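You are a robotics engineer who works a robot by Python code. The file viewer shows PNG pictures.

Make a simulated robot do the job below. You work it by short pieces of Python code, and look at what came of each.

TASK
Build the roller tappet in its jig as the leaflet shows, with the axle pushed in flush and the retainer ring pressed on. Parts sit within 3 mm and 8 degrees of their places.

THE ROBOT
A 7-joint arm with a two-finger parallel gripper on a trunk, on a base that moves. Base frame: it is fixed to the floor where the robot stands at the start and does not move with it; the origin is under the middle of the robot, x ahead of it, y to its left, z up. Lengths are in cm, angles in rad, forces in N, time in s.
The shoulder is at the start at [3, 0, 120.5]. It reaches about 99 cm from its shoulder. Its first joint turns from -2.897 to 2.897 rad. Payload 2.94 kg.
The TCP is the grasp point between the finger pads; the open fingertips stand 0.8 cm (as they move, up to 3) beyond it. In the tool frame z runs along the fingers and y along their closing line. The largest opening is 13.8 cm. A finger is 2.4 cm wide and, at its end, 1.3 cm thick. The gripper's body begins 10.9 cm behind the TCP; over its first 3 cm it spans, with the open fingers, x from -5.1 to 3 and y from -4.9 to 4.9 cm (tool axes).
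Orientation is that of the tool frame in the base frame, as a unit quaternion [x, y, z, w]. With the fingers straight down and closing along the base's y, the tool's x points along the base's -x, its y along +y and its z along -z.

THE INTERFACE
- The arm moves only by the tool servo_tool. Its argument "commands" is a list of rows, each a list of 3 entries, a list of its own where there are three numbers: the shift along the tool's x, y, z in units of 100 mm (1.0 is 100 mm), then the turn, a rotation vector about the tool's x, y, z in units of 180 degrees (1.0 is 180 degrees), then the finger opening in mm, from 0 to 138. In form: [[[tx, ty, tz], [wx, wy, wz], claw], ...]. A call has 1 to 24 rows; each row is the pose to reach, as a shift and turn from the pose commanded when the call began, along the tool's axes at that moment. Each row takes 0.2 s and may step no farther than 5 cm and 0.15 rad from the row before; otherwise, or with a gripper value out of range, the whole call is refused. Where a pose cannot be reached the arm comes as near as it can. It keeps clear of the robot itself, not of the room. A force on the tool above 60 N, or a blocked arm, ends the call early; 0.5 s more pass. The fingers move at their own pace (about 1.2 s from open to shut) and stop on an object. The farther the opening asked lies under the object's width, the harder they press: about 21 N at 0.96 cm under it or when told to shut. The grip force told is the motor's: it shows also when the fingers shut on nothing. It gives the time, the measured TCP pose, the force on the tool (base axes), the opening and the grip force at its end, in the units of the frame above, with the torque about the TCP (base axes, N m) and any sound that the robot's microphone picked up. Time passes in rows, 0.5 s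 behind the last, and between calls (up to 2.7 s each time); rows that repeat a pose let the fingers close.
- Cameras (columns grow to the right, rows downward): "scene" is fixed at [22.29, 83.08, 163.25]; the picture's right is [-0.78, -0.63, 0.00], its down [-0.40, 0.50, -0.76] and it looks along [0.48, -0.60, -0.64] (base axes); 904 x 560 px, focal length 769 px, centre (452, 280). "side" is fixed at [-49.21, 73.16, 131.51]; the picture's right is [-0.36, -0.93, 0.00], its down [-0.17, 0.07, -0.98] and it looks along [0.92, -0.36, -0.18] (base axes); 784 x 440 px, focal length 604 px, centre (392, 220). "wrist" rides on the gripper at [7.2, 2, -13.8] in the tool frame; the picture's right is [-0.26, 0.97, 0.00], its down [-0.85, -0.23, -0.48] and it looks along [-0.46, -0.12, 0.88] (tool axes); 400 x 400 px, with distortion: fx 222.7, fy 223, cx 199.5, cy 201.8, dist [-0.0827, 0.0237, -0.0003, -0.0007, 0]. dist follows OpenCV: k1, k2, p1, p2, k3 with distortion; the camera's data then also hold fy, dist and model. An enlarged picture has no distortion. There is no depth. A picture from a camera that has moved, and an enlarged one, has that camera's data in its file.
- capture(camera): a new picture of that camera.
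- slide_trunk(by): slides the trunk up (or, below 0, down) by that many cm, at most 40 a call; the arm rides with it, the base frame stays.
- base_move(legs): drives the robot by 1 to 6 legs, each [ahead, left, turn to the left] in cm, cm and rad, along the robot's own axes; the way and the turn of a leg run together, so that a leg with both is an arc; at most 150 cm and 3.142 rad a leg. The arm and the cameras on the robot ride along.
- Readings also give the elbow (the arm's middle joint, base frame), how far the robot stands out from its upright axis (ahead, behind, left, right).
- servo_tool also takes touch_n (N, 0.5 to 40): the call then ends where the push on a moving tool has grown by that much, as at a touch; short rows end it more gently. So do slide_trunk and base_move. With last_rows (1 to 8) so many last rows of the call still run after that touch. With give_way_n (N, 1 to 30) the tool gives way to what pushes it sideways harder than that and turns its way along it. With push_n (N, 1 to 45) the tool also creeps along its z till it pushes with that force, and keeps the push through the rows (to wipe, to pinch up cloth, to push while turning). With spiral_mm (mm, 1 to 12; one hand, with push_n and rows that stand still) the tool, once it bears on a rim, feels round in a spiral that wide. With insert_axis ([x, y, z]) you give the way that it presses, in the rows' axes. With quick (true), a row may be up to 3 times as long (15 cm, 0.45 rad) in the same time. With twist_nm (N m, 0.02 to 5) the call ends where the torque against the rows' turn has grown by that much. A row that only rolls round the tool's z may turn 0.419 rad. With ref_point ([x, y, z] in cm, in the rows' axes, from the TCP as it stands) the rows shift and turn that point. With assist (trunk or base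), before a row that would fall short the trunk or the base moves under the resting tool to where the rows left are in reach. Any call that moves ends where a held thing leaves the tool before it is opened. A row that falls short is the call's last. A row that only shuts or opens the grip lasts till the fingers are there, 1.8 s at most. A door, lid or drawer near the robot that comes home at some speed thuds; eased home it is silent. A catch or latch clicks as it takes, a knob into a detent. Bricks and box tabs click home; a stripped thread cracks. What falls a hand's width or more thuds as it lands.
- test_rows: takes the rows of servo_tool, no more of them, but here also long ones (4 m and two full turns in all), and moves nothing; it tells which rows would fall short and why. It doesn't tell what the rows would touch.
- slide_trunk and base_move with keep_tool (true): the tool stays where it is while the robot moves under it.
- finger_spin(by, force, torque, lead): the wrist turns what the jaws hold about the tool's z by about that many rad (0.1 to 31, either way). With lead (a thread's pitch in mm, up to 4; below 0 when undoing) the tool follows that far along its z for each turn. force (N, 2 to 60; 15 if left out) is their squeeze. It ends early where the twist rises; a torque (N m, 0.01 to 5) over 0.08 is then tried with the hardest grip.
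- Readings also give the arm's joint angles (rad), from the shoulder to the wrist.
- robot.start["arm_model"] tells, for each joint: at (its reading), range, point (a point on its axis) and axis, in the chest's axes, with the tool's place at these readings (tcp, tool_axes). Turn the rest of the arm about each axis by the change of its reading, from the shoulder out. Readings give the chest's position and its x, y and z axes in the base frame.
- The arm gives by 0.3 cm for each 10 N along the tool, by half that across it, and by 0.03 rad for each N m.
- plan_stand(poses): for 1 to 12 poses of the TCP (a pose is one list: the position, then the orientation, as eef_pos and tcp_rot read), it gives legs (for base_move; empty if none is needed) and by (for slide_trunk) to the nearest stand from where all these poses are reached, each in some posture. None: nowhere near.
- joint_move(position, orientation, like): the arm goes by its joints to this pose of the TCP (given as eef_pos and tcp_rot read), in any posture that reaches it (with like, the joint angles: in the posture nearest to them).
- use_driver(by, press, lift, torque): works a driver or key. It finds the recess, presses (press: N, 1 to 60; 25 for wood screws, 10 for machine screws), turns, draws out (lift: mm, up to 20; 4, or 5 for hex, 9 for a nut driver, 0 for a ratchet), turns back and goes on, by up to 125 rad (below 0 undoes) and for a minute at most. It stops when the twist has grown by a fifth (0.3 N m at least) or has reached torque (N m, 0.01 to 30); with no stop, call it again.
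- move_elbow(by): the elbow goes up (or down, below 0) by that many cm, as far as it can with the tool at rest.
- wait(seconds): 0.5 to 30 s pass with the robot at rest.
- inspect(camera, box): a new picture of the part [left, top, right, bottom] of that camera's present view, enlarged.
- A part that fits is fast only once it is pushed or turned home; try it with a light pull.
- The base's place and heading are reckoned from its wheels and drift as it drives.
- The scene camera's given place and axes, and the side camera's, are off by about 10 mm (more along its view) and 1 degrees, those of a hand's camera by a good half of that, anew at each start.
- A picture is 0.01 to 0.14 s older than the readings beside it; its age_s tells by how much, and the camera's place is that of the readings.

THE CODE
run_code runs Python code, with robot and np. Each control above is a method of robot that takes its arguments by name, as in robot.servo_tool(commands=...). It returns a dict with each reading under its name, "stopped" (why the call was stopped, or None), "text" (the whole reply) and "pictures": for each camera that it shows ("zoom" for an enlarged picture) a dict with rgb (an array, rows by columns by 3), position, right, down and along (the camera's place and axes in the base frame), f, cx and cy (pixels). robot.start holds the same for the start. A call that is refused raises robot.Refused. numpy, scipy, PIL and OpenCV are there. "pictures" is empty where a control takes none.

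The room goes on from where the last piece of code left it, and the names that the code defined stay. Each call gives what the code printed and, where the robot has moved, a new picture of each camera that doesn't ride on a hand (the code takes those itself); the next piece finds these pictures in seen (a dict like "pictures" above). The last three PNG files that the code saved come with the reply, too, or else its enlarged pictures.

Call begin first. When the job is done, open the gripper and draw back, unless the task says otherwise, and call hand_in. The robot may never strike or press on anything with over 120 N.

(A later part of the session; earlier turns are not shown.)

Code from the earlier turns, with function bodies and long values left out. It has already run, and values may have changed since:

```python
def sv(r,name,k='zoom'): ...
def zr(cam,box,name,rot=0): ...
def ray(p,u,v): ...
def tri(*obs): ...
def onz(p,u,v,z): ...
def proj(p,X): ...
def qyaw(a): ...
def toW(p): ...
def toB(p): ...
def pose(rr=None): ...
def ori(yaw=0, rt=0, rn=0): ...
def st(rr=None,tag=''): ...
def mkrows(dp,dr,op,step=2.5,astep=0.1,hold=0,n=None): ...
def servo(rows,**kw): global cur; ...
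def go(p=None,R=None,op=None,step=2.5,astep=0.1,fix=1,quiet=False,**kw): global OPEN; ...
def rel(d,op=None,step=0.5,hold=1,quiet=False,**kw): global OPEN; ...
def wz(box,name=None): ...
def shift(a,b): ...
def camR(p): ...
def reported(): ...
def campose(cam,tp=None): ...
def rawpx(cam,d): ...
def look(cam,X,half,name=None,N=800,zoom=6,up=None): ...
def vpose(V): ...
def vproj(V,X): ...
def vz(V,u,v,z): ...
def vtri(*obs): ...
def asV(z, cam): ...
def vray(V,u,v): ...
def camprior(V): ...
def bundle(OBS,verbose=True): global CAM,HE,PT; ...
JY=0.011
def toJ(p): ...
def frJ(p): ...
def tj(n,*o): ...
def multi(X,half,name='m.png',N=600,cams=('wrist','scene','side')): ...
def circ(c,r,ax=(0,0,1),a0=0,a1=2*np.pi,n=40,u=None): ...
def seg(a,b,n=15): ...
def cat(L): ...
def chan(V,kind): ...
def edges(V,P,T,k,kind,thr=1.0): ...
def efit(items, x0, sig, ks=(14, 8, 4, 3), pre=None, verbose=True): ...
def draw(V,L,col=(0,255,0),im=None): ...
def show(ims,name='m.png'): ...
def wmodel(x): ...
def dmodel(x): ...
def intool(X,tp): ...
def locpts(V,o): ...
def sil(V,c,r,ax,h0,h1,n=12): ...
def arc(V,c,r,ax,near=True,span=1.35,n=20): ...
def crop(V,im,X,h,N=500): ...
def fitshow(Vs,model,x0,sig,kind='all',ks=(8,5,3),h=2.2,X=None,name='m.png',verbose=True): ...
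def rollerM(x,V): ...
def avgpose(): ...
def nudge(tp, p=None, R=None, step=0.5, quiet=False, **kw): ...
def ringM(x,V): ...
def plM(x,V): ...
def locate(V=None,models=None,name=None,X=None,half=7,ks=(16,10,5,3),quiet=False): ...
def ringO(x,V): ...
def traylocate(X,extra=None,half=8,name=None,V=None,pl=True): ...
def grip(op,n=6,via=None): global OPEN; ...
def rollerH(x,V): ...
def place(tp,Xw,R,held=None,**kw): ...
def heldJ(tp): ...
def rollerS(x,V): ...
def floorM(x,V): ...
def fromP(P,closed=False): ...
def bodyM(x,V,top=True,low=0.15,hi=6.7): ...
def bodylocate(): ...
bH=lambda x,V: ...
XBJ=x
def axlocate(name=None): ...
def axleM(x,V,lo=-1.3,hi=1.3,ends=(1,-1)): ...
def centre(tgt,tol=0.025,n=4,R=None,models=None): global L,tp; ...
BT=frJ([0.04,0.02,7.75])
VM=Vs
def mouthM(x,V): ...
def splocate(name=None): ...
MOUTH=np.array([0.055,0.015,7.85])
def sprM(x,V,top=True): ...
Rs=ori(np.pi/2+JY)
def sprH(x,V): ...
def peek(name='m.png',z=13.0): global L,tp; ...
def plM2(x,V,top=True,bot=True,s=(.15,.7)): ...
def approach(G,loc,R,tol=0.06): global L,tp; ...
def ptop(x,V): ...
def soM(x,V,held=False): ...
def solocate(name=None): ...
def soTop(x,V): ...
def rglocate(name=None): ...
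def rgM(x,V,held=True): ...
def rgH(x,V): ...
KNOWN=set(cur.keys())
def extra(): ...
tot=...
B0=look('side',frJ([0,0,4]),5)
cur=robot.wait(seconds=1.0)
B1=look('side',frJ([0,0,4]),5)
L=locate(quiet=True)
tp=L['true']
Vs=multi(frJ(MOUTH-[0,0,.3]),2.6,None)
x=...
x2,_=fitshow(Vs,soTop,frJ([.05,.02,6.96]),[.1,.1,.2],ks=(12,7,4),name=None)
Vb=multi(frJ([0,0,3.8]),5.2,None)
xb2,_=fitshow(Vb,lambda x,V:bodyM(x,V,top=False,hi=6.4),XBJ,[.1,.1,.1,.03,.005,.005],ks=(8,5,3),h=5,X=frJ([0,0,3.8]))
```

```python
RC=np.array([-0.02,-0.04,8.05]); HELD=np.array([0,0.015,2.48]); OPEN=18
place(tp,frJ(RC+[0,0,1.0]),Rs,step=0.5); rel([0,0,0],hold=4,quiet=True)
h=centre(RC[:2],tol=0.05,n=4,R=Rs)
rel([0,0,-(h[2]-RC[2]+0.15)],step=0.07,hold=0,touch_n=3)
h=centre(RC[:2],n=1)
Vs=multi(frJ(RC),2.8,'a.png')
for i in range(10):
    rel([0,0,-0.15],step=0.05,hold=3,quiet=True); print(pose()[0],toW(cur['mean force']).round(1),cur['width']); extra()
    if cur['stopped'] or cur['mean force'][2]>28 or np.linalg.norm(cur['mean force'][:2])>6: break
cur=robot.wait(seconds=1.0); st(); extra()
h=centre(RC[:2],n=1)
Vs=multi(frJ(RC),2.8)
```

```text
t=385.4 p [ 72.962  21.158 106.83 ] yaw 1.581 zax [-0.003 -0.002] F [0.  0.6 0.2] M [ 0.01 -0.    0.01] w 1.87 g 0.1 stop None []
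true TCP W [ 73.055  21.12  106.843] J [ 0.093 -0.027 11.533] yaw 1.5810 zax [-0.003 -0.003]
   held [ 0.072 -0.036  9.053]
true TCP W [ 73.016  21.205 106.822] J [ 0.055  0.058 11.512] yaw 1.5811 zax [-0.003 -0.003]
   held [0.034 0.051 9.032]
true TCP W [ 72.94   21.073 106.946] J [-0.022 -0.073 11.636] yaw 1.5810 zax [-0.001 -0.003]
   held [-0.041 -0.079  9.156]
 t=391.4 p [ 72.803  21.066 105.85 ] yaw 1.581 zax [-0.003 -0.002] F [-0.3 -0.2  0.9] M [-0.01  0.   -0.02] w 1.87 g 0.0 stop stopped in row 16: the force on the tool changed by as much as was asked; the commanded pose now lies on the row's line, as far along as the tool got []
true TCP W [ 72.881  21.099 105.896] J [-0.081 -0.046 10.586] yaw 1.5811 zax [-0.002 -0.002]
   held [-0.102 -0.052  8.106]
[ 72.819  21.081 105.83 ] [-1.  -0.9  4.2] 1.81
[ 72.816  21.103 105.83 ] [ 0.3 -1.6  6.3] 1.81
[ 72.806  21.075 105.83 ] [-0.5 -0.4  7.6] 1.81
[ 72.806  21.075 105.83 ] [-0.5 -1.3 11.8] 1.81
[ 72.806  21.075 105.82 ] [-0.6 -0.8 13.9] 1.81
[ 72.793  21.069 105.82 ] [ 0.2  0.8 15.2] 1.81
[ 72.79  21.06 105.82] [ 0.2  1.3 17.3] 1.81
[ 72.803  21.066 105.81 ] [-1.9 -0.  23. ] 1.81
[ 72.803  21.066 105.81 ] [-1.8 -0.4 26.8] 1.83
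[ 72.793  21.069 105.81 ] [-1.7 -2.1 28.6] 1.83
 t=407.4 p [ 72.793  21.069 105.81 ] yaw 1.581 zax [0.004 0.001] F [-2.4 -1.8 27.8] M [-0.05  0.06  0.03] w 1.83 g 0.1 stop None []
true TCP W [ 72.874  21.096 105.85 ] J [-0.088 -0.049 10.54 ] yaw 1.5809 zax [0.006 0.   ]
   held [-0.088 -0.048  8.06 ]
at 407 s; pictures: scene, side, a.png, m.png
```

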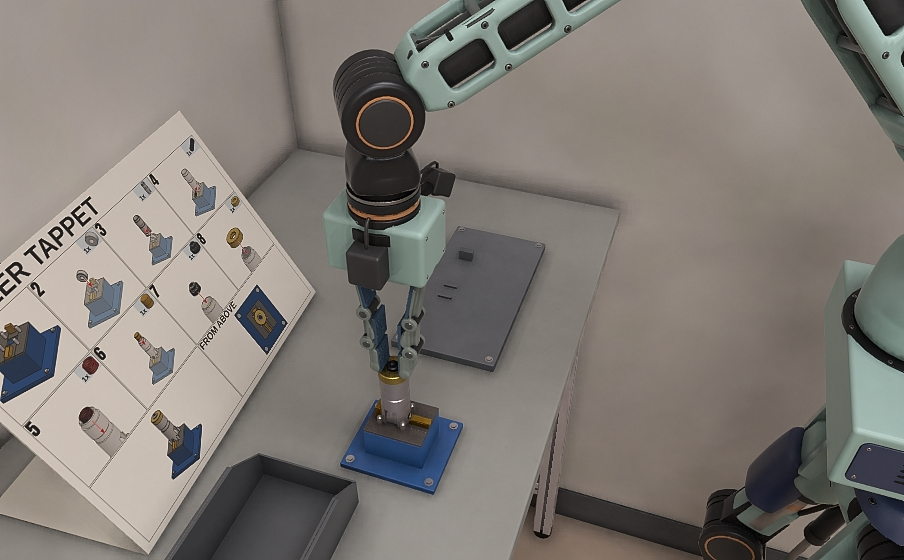

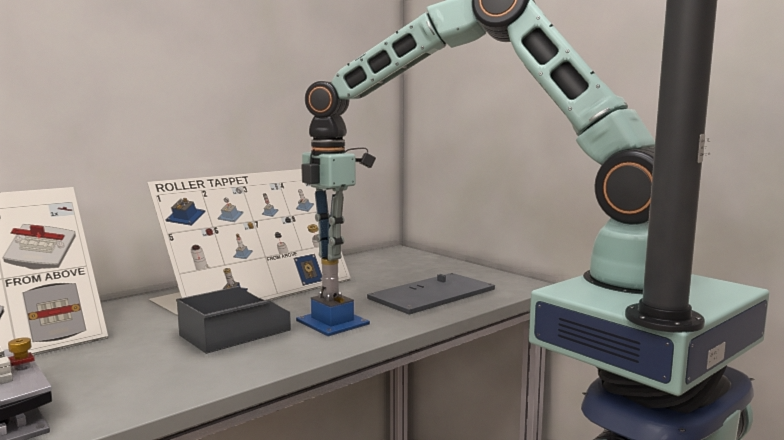

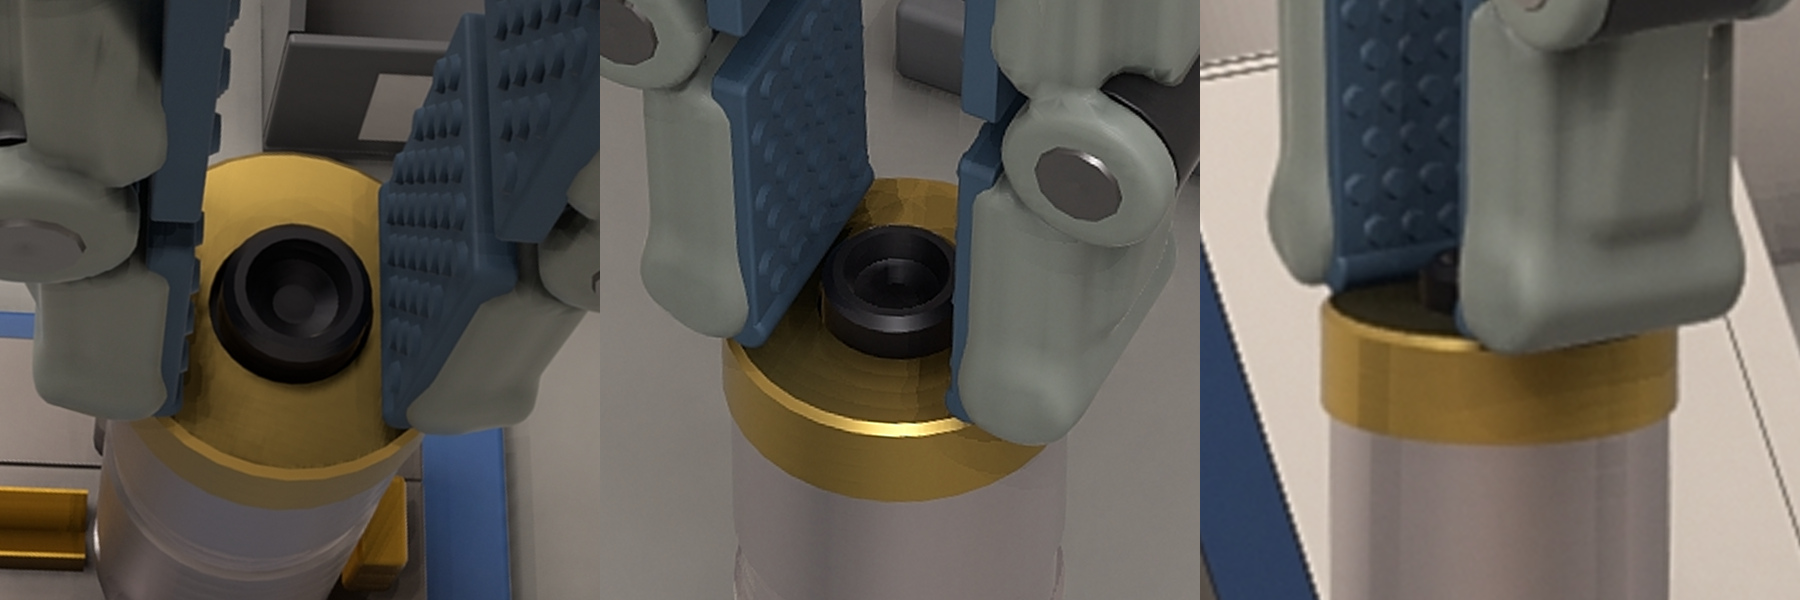

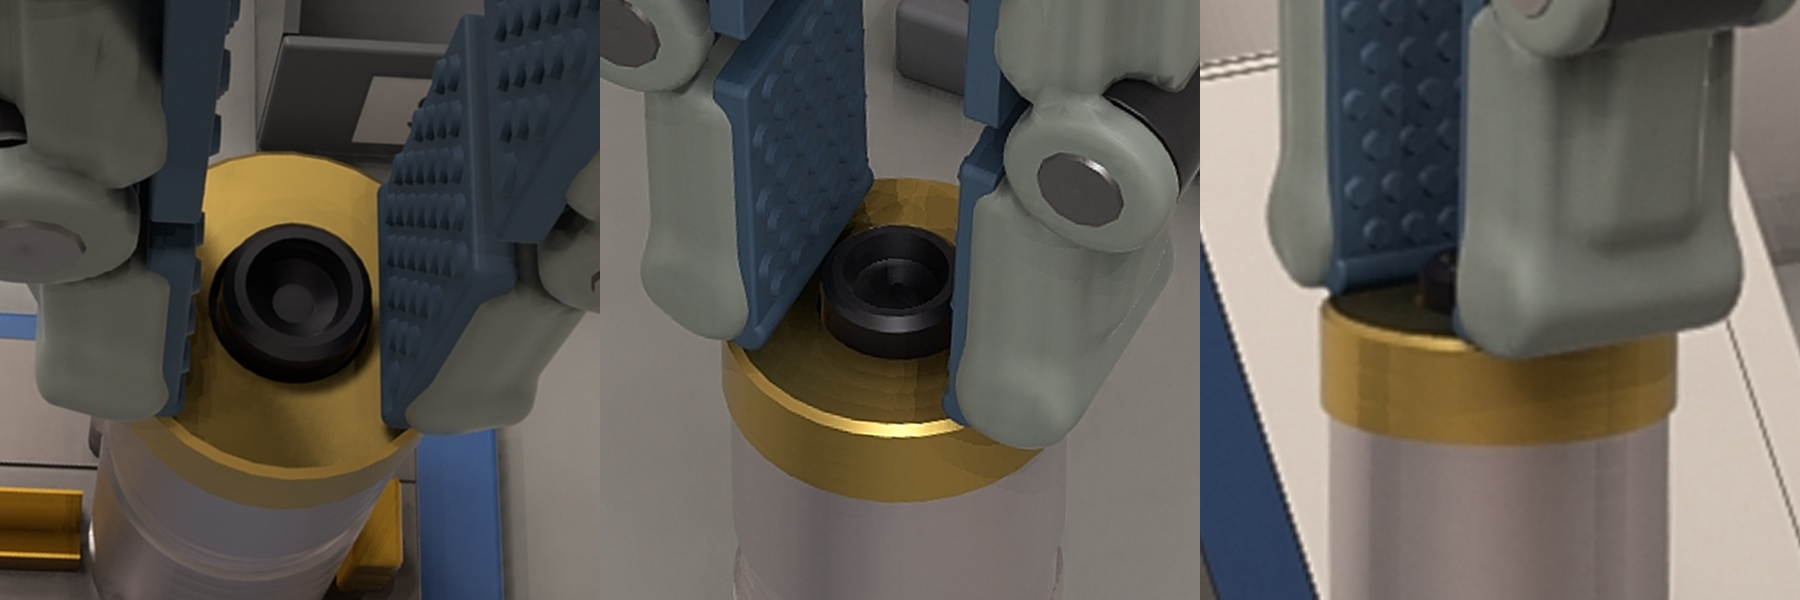

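```python
rel([0,0,1.6],step=0.12); rel([0,0,0.9],step=0.3,quiet=True)
grip(44,5)
h=centre(RC[:2],tol=0.06,n=3)
rel([0,0,-(h[2]-7.35)],step=0.2,touch_n=3)
h=centre(RC[:2]+[0.01,0],tol=0.04,n=5)
grip(36,3); grip(24,5)
B0=look('side',frJ([0,0,4]),5)
for i in range(5):
    rel([0,0,0.1],step=0.05,hold=3,quiet=True); print(pose()[0],toW(cur['mean force']).round(1),cur['width'])
    if cur['mean force'][2]<-3.8: break
rel([0,0,0.08],step=0.05,hold=3,quiet=True); cur=robot.wait(seconds=1.0); st(); print(cur.get('mean force'))
h=centre(RC[:2],n=1)
B1=look('side',frJ([0,0,4]),5); show([B0['rgb'],B1['rgb']])
```

```text
t=410.5 p [ 72.9    21.223 105.99 ] yaw 1.581 zax [-0.004 -0.001] F [0.  0.3 0.7] M [ 0.04 -0.01  0.  ] w 1.83 g 0.1 stop None []
grip t=414.6 p [ 72.961  21.032 106.82 ] yaw 1.581 zax [-0.004 -0.001] F [ 0.2 -0.5  0.3] M [-0.05 -0.02 -0.04] w 4.43 g 0.1 stop None []
true TCP W [ 72.959  21.046 106.877] J [-0.004 -0.1   11.567] yaw 1.5813 zax [-0.005 -0.002]
   held [-0.031 -0.105  9.087]
true TCP W [ 72.957  21.046 106.872] J [-0.006 -0.1   11.562] yaw 1.5814 zax [-0.005 -0.002]
   held [-0.033 -0.105  9.083]
true TCP W [ 72.938  21.204 106.871] J [-0.023  0.058 11.561] yaw 1.5816 zax [-0.004 -0.003]
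   held [-0.048  0.052  9.081]
 t=418.1 p [ 72.869  21.286 105.28 ] yaw 1.581 zax [-0.004 -0.001] F [-0.   0.5  0.3] M [ 0.    0.01 -0.03] w 4.43 g 0.1 stop None []
true TCP W [ 72.952  21.251 105.177] J [-0.009  0.105  9.867] yaw 1.5812 zax [-0.003 -0.003]
   held [-0.032  0.099  7.387]
true TCP W [ 72.98   21.146 105.174] J [ 0.018 -0.     9.864] yaw 1.5815 zax [-0.004 -0.002]
   held [-0.006 -0.006  7.384]
grip t=420.0 p [ 72.935  21.232 105.17 ] yaw 1.581 zax [-0.004 -0.001] F [ 0.3 -1.   0.3] M [-0.   -0.04 -0.02] w 3.53 g 0.1 stop None []
grip t=422.0 p [ 72.944  21.228 105.17 ] yaw 1.581 zax [-0.004 -0.001] F [-0.9 -0.2 -0.5] M [-0.02 -0.    0.01] w 3.28 g 20.2 stop None []
[ 72.913  21.229 105.2  ] [ 0.1  0.4 -0.1] 3.28
[ 72.908  21.093 105.24 ] [ 0.4  0.3 -1.8] 3.28
[ 72.875  20.998 105.51 ] [ 0.8  0.5 -2.2] 3.28
[ 72.875  20.998 105.51 ] [ 0.8  0.8 -1.7] 3.28
[ 72.912  21.165 105.43 ] [ 0.1 -0.2 -4.5] 3.28
 t=431.1 p [ 72.886  21.153 105.45 ] yaw 1.581 zax [-0.003 -0.002] F [ 1.2  0.3 -4.7] M [ 0.04 -0.1   0.  ] w 3.28 g 20.4 stop None []
[0.6, 0.54, -4.69]
true TCP W [ 72.907  21.133 105.571] J [-0.055 -0.012 10.261] yaw 1.5813 zax [-0.001 -0.002]
   held [-0.073 -0.018  7.781]
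at 431 s; pictures: scene, side, m.png
```

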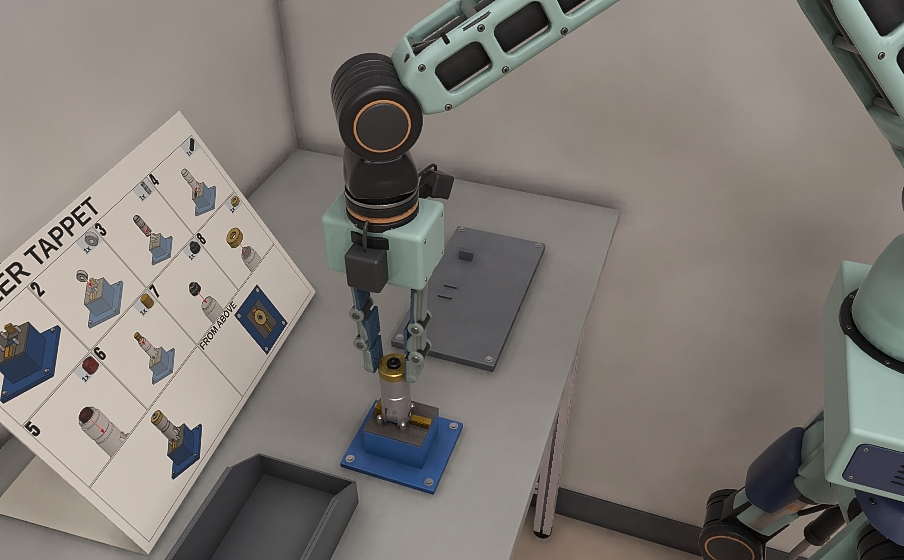

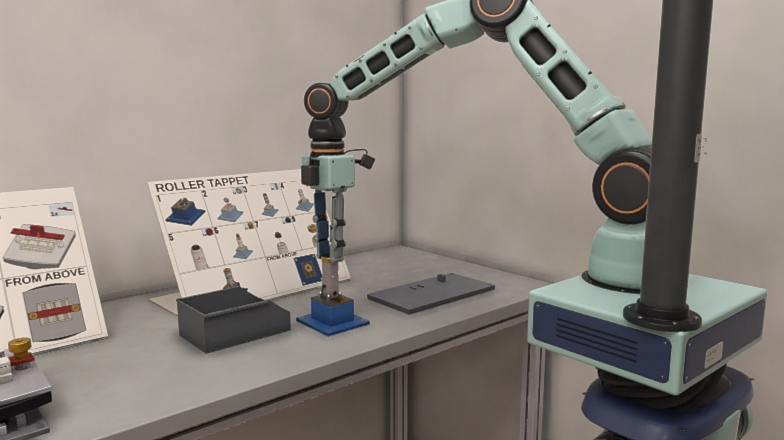

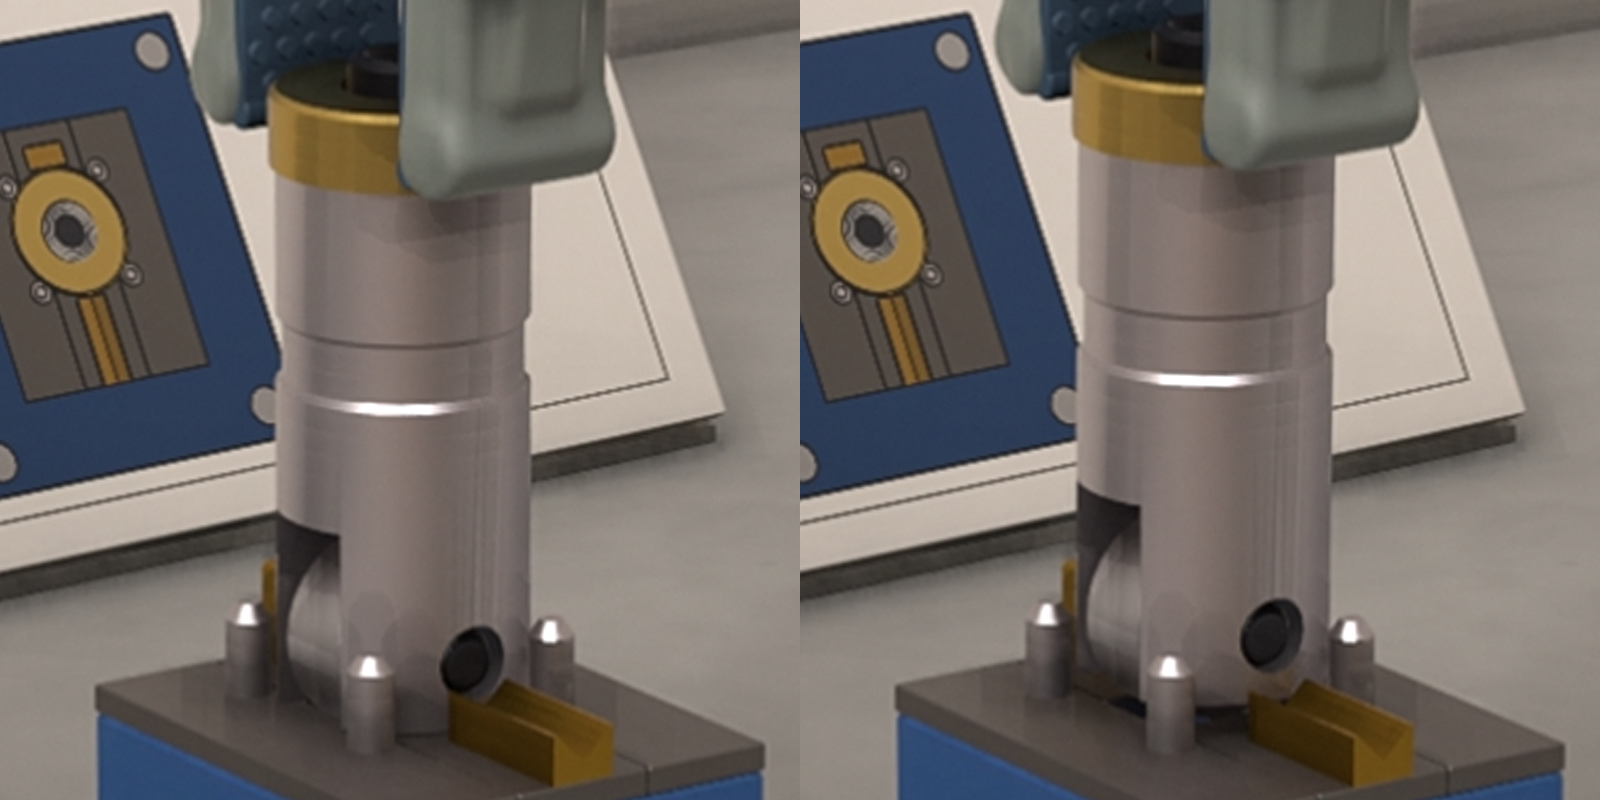

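```python
rel([0.06,0.0,0],step=0.05,hold=2,quiet=True)
h=centre(RC[:2],n=1)
rel([0,0,-0.5],step=0.04,hold=0,touch_n=6)
h=centre(RC[:2],n=1); cur=robot.wait(seconds=0.6); print(toW(cur['mean force']))
Vb=multi(frJ([0,0,1.6]),3.0)
```

```text
true TCP W [ 72.974  21.055 105.691] J [ 0.011 -0.091 10.381] yaw 1.5809 zax [-0.002 -0.001]
   held [-0.01  -0.094  7.901]
 t=434.9 p [ 72.873  21.147 105.25 ] yaw 1.581 zax [-0.004 -0.001] F [ 0.9  1.4 -1.8] M [ 0.02 -0.01  0.01] w 3.28 g 20.3 stop None []
true TCP W [ 72.955  21.099 105.208] J [-0.007 -0.048  9.898] yaw 1.5810 zax [-0.003 -0.002]
   held [-0.028 -0.053  7.418]
[ 0.647  0.58  -1.7  ]
at 435 s; pictures: scene, side, m.png
```

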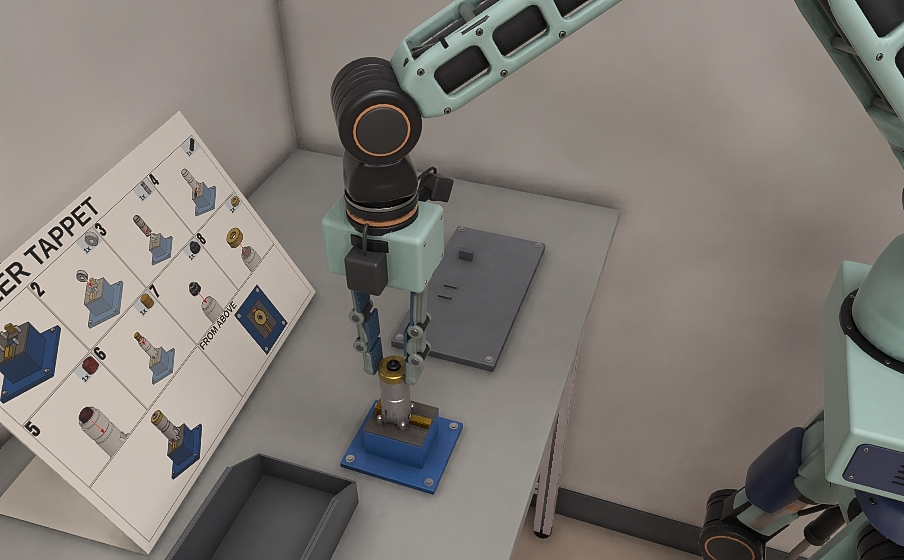

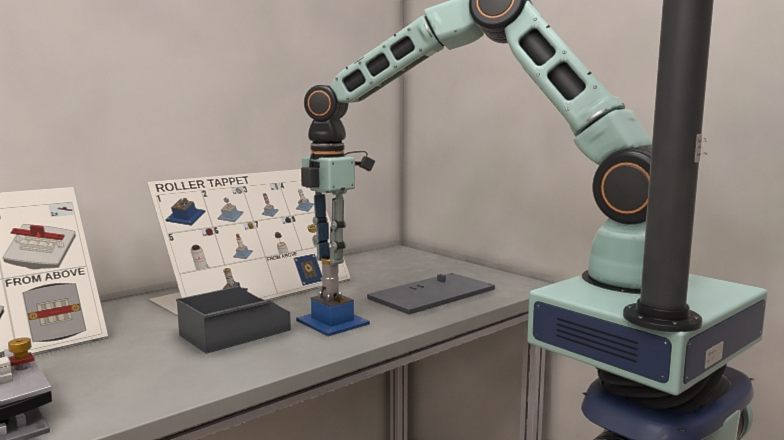

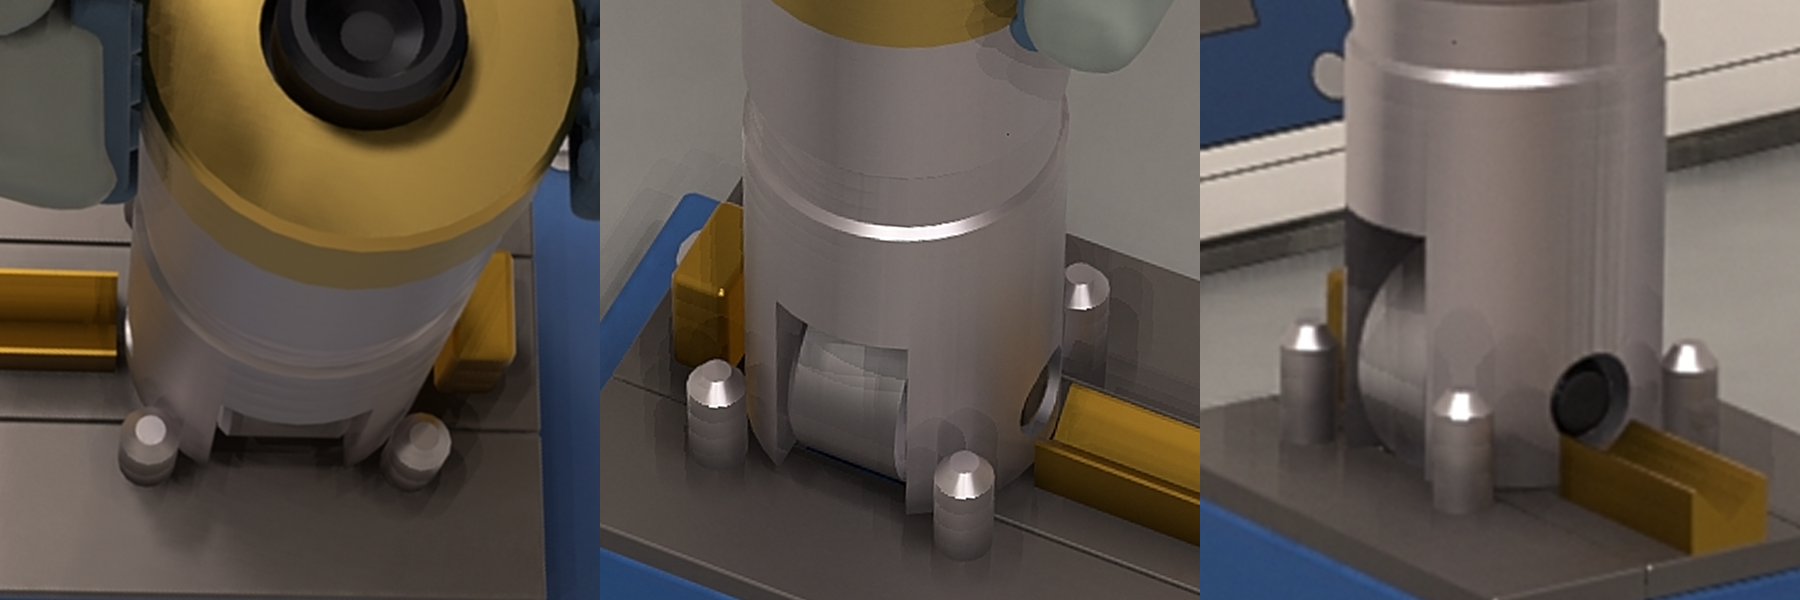

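```python
def lowfit(name=None):
    Vs=multi(frJ([0,0,1.8]),3.2,None,cams=('scene','side'))
    x,ims=fitshow(Vs,lambda x,V:bodyM(x,V,top=False,hi=4),[*frJ([0,0,.06]),JY,0,0],[.1,.1,.05,.03,.005,.005],ks=(8,5,3),name=None,verbose=False)
    V=look('side',frJ([-1.55,0,.93]),1.2,N=500)
    e,ims=fitshow([V],lambda y,V:circ(frJ([y[0],toJ(x[:3])[1],y[1]]),0.28,(1,0,0),n=20),[-1.52,.92],[.1,.04],ks=(14,8,5),name=name,h=1.2,verbose=False)
    print('body J',toJ(x[:3]),'yaw,tilt',x[3:],'axle end',e)
    return toJ(x[:3]),e
b,e=lowfit('a.png')
for i in range(5):
    if b[0]>0.03: break
    rel([0.05,0.015 if b[1]<0 else 0,0],step=0.025,hold=3,quiet=True); print(toW(cur['mean force']).round(1))
    b,e=lowfit('b.png')
    if abs(toW(cur['mean force'])[0])>2.5: break
Vb=multi(frJ([0,0,1.6]),3.0)
```

```text
body J [-0.019 -0.032  0.106] yaw,tilt [ 0.01   0.004 -0.003] axle end [-1.494  0.918]
[-1.   1.2 -2.4]
body J [ 0.04  -0.035  0.113] yaw,tilt [ 0.007  0.004 -0.001] axle end [-1.419  0.904]
at 437 s; pictures: scene, side, a.png, b.png, m.png
```

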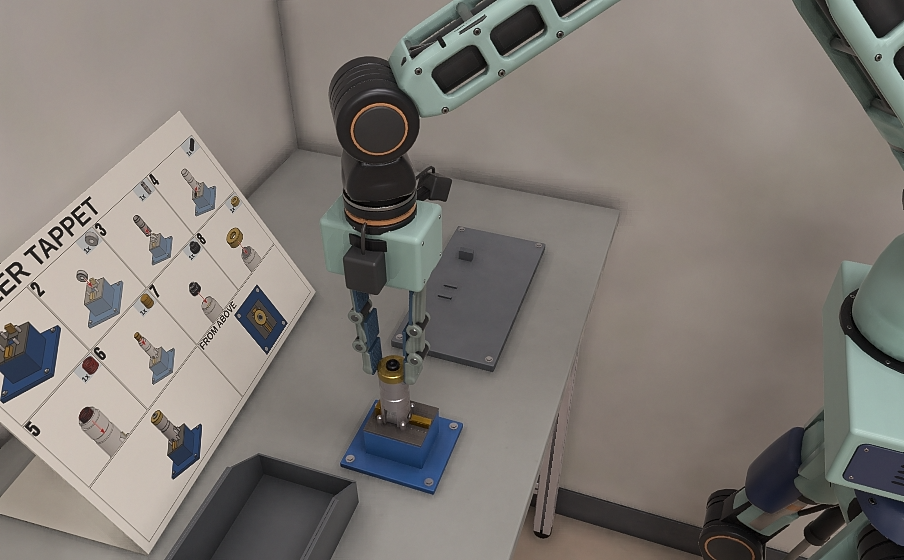

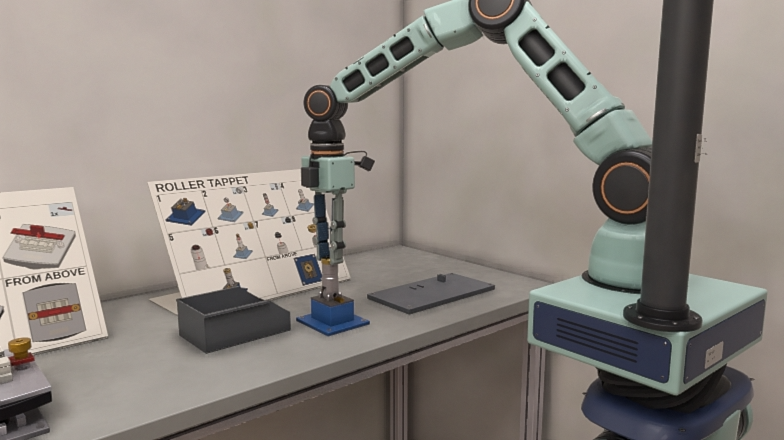

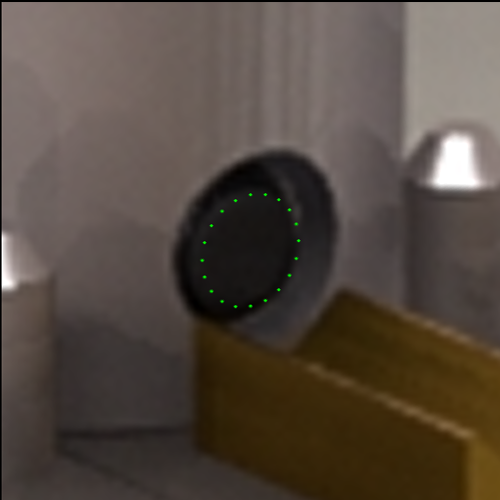

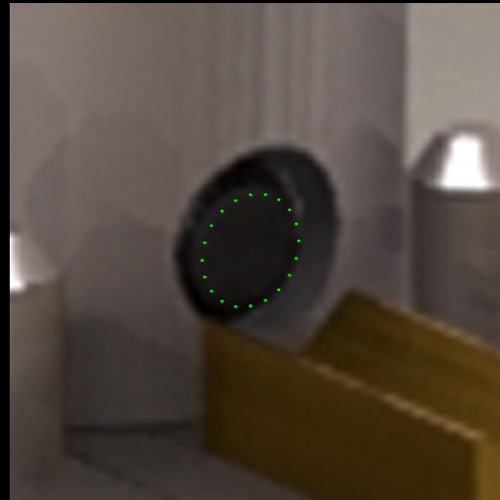

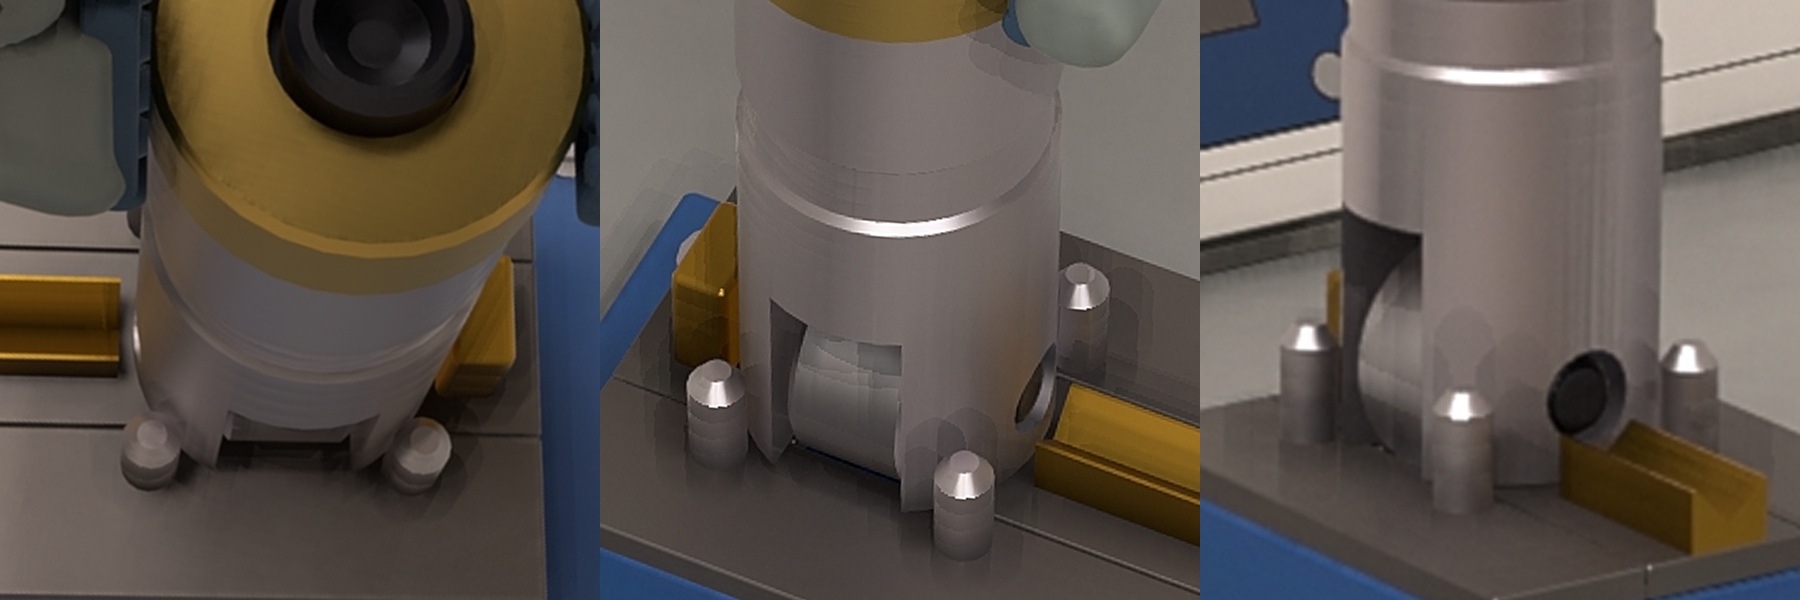

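```python
for i in range(4):
    rel([-0.05,0.01,0],step=0.025,hold=3,quiet=True); print(toW(cur['mean force']).round(1))
    b,e=lowfit()
    if b[0]<-0.02: break
print('down')
for i in range(5):
    rel([0,0,-0.07],step=0.035,hold=3,quiet=True); print(toW(cur['mean force']).round(1))
    if cur['mean force'][2]>-0.8: break
b,e=lowfit('a.png')
print('forward')
for i in range(7):
    rel([0.05,0,0],step=0.025,hold=3,quiet=True); print(toW(cur['mean force']).round(1))
    b,e=lowfit('b.png')
    if b[0]>0.03 or abs(toW(cur['mean force'])[0])>3.5: break
print('recess',e[0]-(b[0]-1.595))
```

```text
[ 0.2 -0.1 -4. ]
body J [-0.002  0.03   0.117] yaw,tilt [ 0.01   0.005 -0.002] axle end [-1.505  0.937]
[-0.   0.1 -3.8]
body J [-0.056  0.009  0.144] yaw,tilt [ 0.01   0.005 -0.003] axle end [-1.506  0.935]
down
[0.7 0.2 0. ]
body J [-0.05   0.009  0.105] yaw,tilt [ 0.01   0.004 -0.003] axle end [-1.533  0.916]
forward
[0.4 1.4 2.4]
body J [-0.047 -0.005  0.111] yaw,tilt [ 0.009  0.005 -0.003] axle end [-1.508  0.933]
[-0.2  2.   0.7]
body J [-0.041 -0.014  0.126] yaw,tilt [ 0.006  0.007 -0.004] axle end [-1.515  0.936]
[-0.2 -0.2 -0.7]
body J [ 0.013 -0.053  0.11 ] yaw,tilt [ 0.008  0.004 -0.001] axle end [-1.448  0.901]
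[-1.1 -0.4  0. ]
body J [ 0.056 -0.001  0.092] yaw,tilt [0.012 0.001 0.   ] axle end [-1.443  0.913]
recess 0.09596885439680092
at 446 s; pictures: scene, side, a.png, b.png
```

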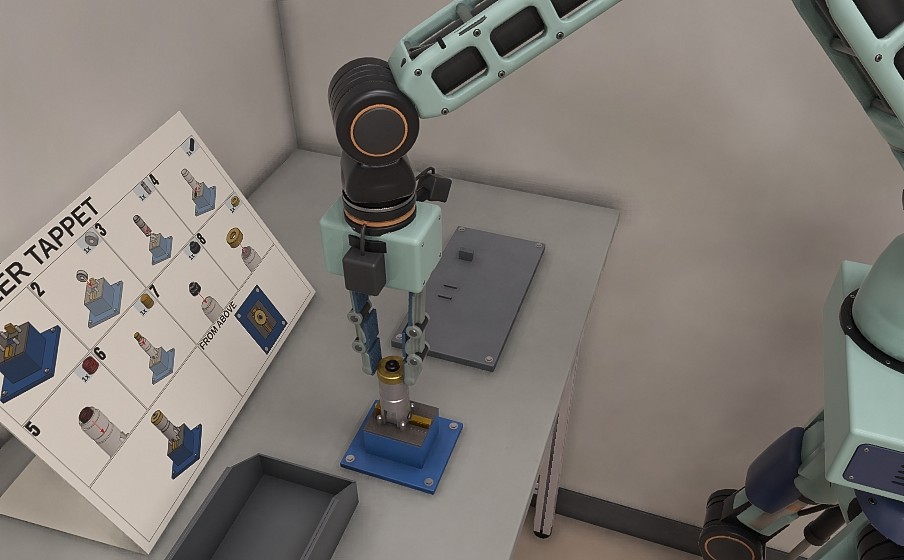

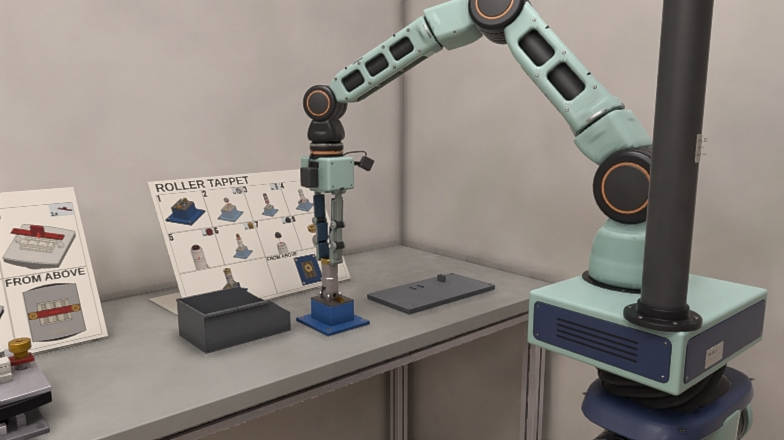

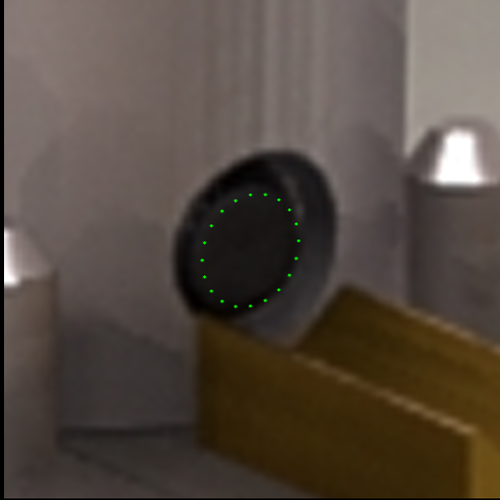

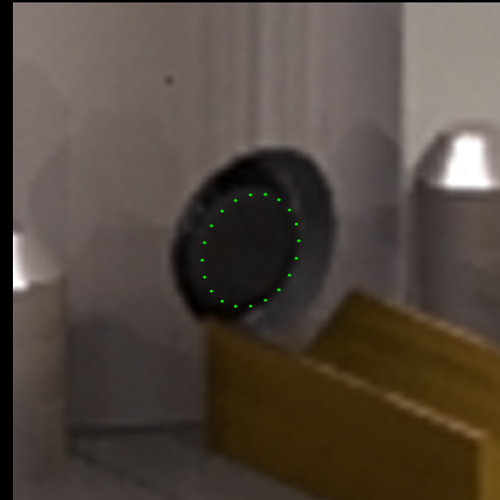

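```python
rel([-0.02,0,-0.02],step=0.02,hold=3)
grip(44,8)
rel([0,0,3],step=0.5)
rel([0,0,1.5],op=110,step=0.5,hold=3)
L=locate(quiet=True); tp=L['true']
b,e=lowfit(); print('recess',e[0]-(b[0]-1.595))
Vs=multi(frJ(MOUTH-[0,0,.3]),2.6,None); Vs[0]['pose']=L['pose']
x,_=fitshow(Vs,lambda x,V:rgM(x,V,False),[*frJ([.05,.0,7.05]),0,0],[.1,.1,.3,.03,.03],ks=(20,10,5,3),name=None); print('ring J',toJ(x[:3]))
x2,_=fitshow(Vs,soTop,frJ([.05,.0,6.96]),[.1,.1,.2],ks=(12,7,4),name=None); print('socket base J',toJ(x2[:3]))
Vb=multi(frJ([0,0,4]),5.2,'a.png')
# look along the stop's face from the side and above, to see the axle's far end
go(frJ([4.6,-1.5,13.5]),Rs,fix=0)
L=locate(quiet=True)
V1=look('wrist',frJ([1.2,0,1.0]),2.0,N=600,up=[0,1,0])
go(frJ([-0.6,-1.5,13.5]),Rs,fix=0)
V2=look('wrist',frJ([-1.2,0,1.0]),2.0,N=600,up=[0,1,0])
V3=look('side',frJ([-1.2,0,1.0]),2.0,N=600)
show([V1['rgb'],V2['rgb'],V3['rgb']],'b.png')
```

```text
t=447.4 p [ 72.992  21.243 105.14 ] yaw 1.584 zax [-0.002 -0.001] F [-1.6  1.   3.3] M [0.1  0.06 0.  ] w 3.28 g 20.1 stop None []
grip t=450.4 p [ 72.977  21.079 105.11 ] yaw 1.581 zax [-0.001  0.002] F [-0.9 -0.3 -0.6] M [-0.01  0.    0.02] w 4.66 g 0.0 stop None []
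 t=452.1 p [ 73.176  21.073 108.23 ] yaw 1.581 zax [-0.001  0.002] F [0.1 0.4 1. ] M [ 0.    0.04 -0.02] w 4.35 g 0.1 stop None []
 t=453.6 p [ 73.164  21.099 109.48 ] yaw 1.581 zax [-0.003  0.   ] F [-0.3 -1.1 -0.3] M [-0.    0.02 -0.06] w 11.03 g 0.0 stop None []
true TCP W [ 73.171  21.068 109.529] J [ 0.209 -0.08  14.219] yaw 1.5803 zax [-0.003  0.   ]
body J [ 0.051 -0.001  0.085] yaw,tilt [ 0.01   0.002 -0.   ] axle end [-1.446  0.907]
recess 0.09755481143761835
fit [ 72.994  21.136 102.375   0.001   0.009] used [(64, 64), (59, 64), (61, 64)] med res 0.57
ring J [ 0.033 -0.01   7.065]
fit [ 73.026  21.107 102.294] used [(16, 16), (16, 16), (16, 16)] med res 1.00
socket base J [ 0.064 -0.04   6.984]
 t=454.5 p [ 77.423  19.585 108.86 ] yaw 1.584 zax [-0.003  0.   ] F [-0.2  0.2  0. ] M [-0.01 -0.03  0.  ] w 11.03 g 0.0 stop None []
true TCP W [ 77.427  19.718 108.891] J [ 4.449 -1.477 13.581] yaw 1.5815 zax [-0.005  0.001]
 t=455.7 p [ 72.151  19.588 108.79 ] yaw 1.581 zax [0. 0.] F [-0.1 -0.4  0.2] M [-0.01  0.01  0.02] w 11.03 g 0.1 stop None []
at 456 s; pictures: scene, side, a.png, b.png
```

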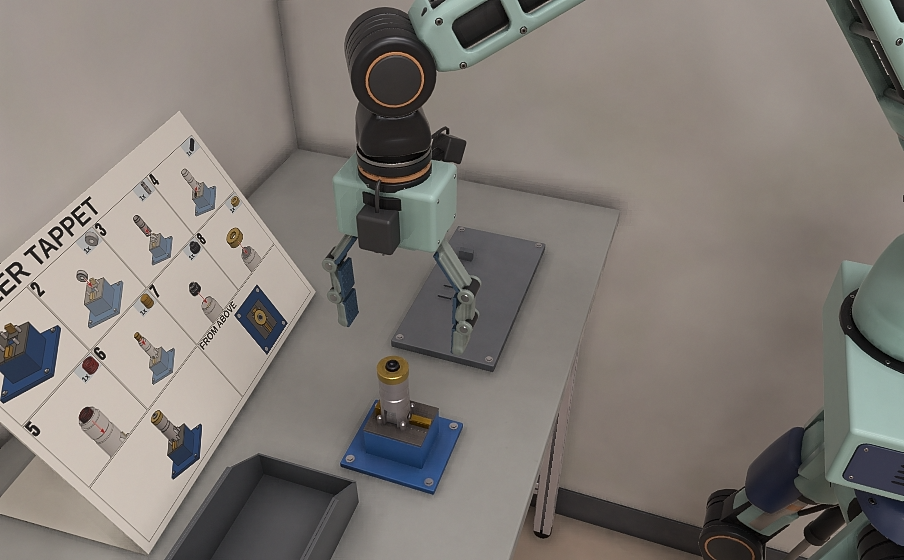

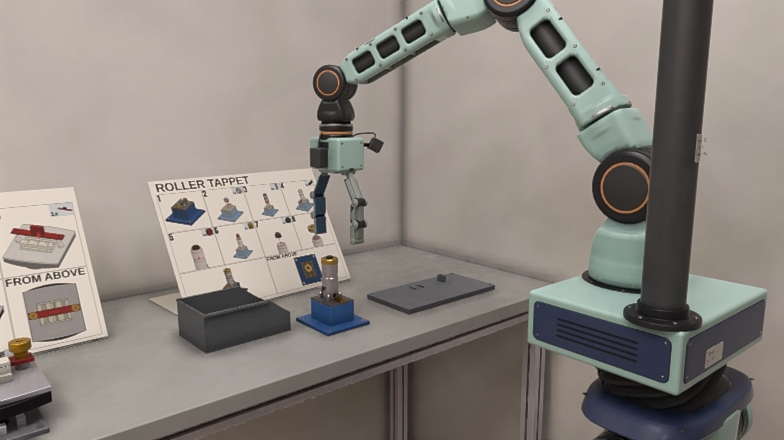

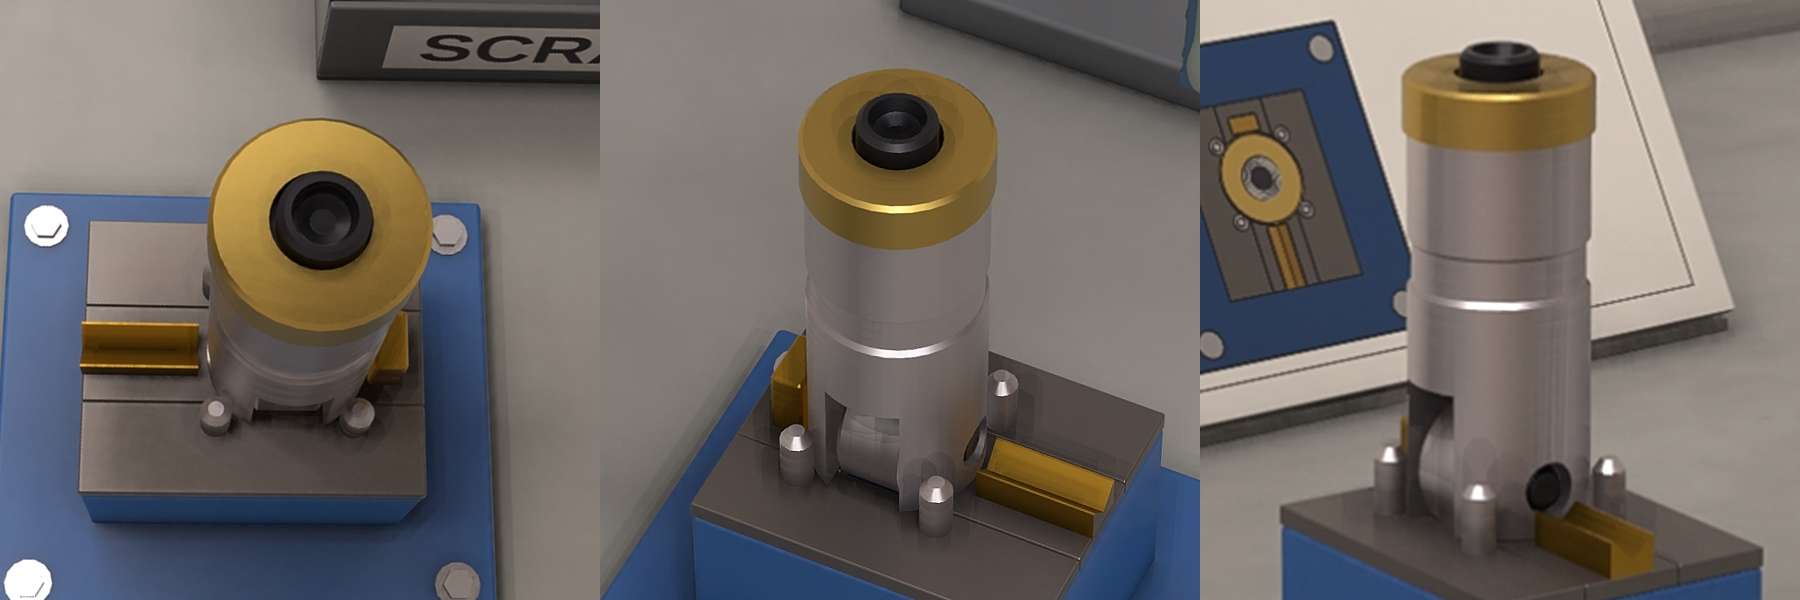

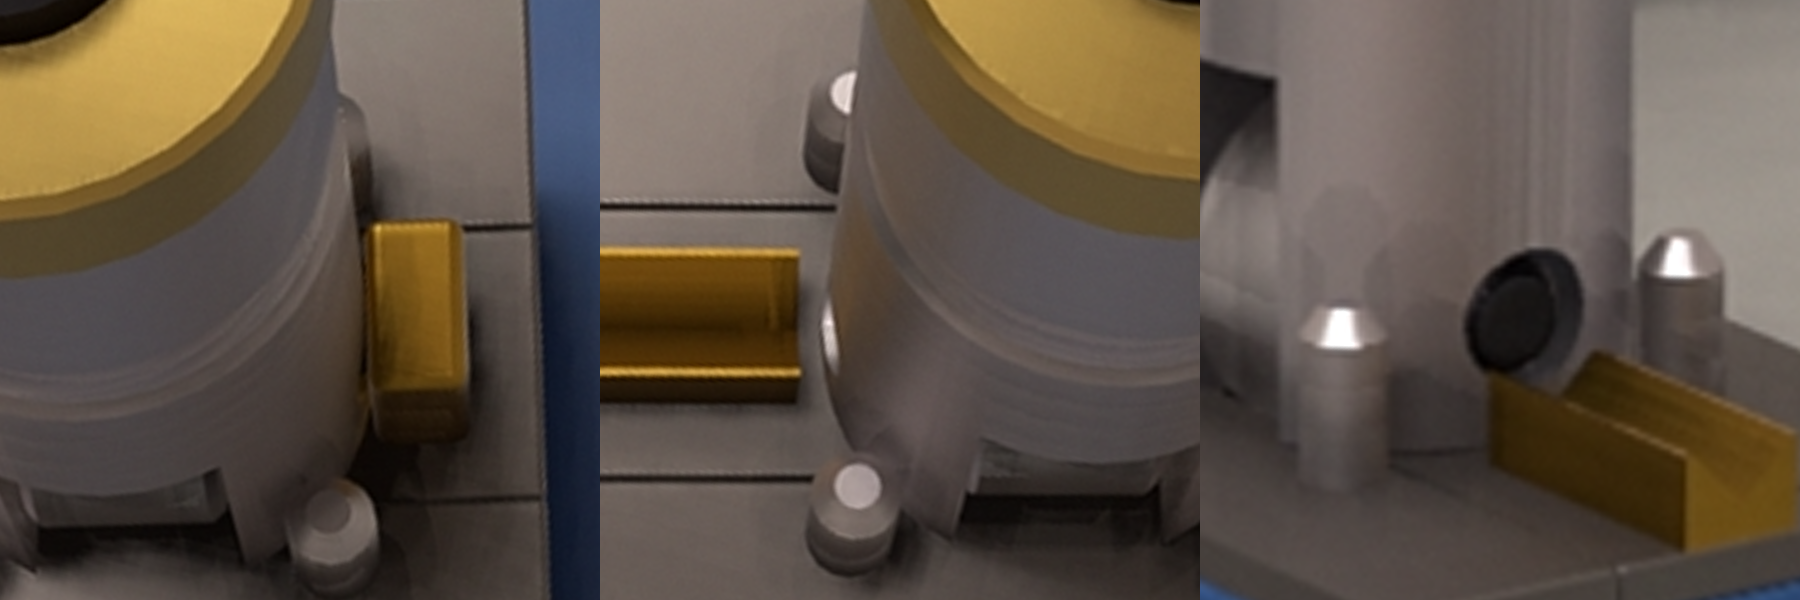

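```python
go([71,18,116],Rs,op=138,fix=0)
go([56,8,117],ori(0.3),fix=0)
cur=robot.wait(seconds=2); st()
b,e=lowfit()
Vb=multi(frJ([0,0,3]),7.5,'a.png',cams=('scene','side'))
```

```text
t=456.9 p [ 71.274  18.072 116.   ] yaw 1.581 zax [0. 0.] F [0.7 0.4 0.1] M [ 0.01 -0.01 -0.03] w 13.8 g 0.0 stop None []
 t=460.5 p [ 55.763   8.161 117.23 ] yaw 0.300 zax [0. 0.] F [-0.3 -0.6  1. ] M [-0.01  0.    0.04] w 13.8 g 0.1 stop None []
 t=462.5 p [ 55.776   8.167 117.21 ] yaw 0.302 zax [0.002 0.002] F [-0.1  1.   0.3] M [-0.   -0.01 -0.02] w 13.8 g 0.1 stop None []
body J [ 0.053 -0.001  0.082] yaw,tilt [ 0.01   0.002 -0.001] axle end [-1.451  0.916]
at 463 s; pictures: scene, side, a.png
```

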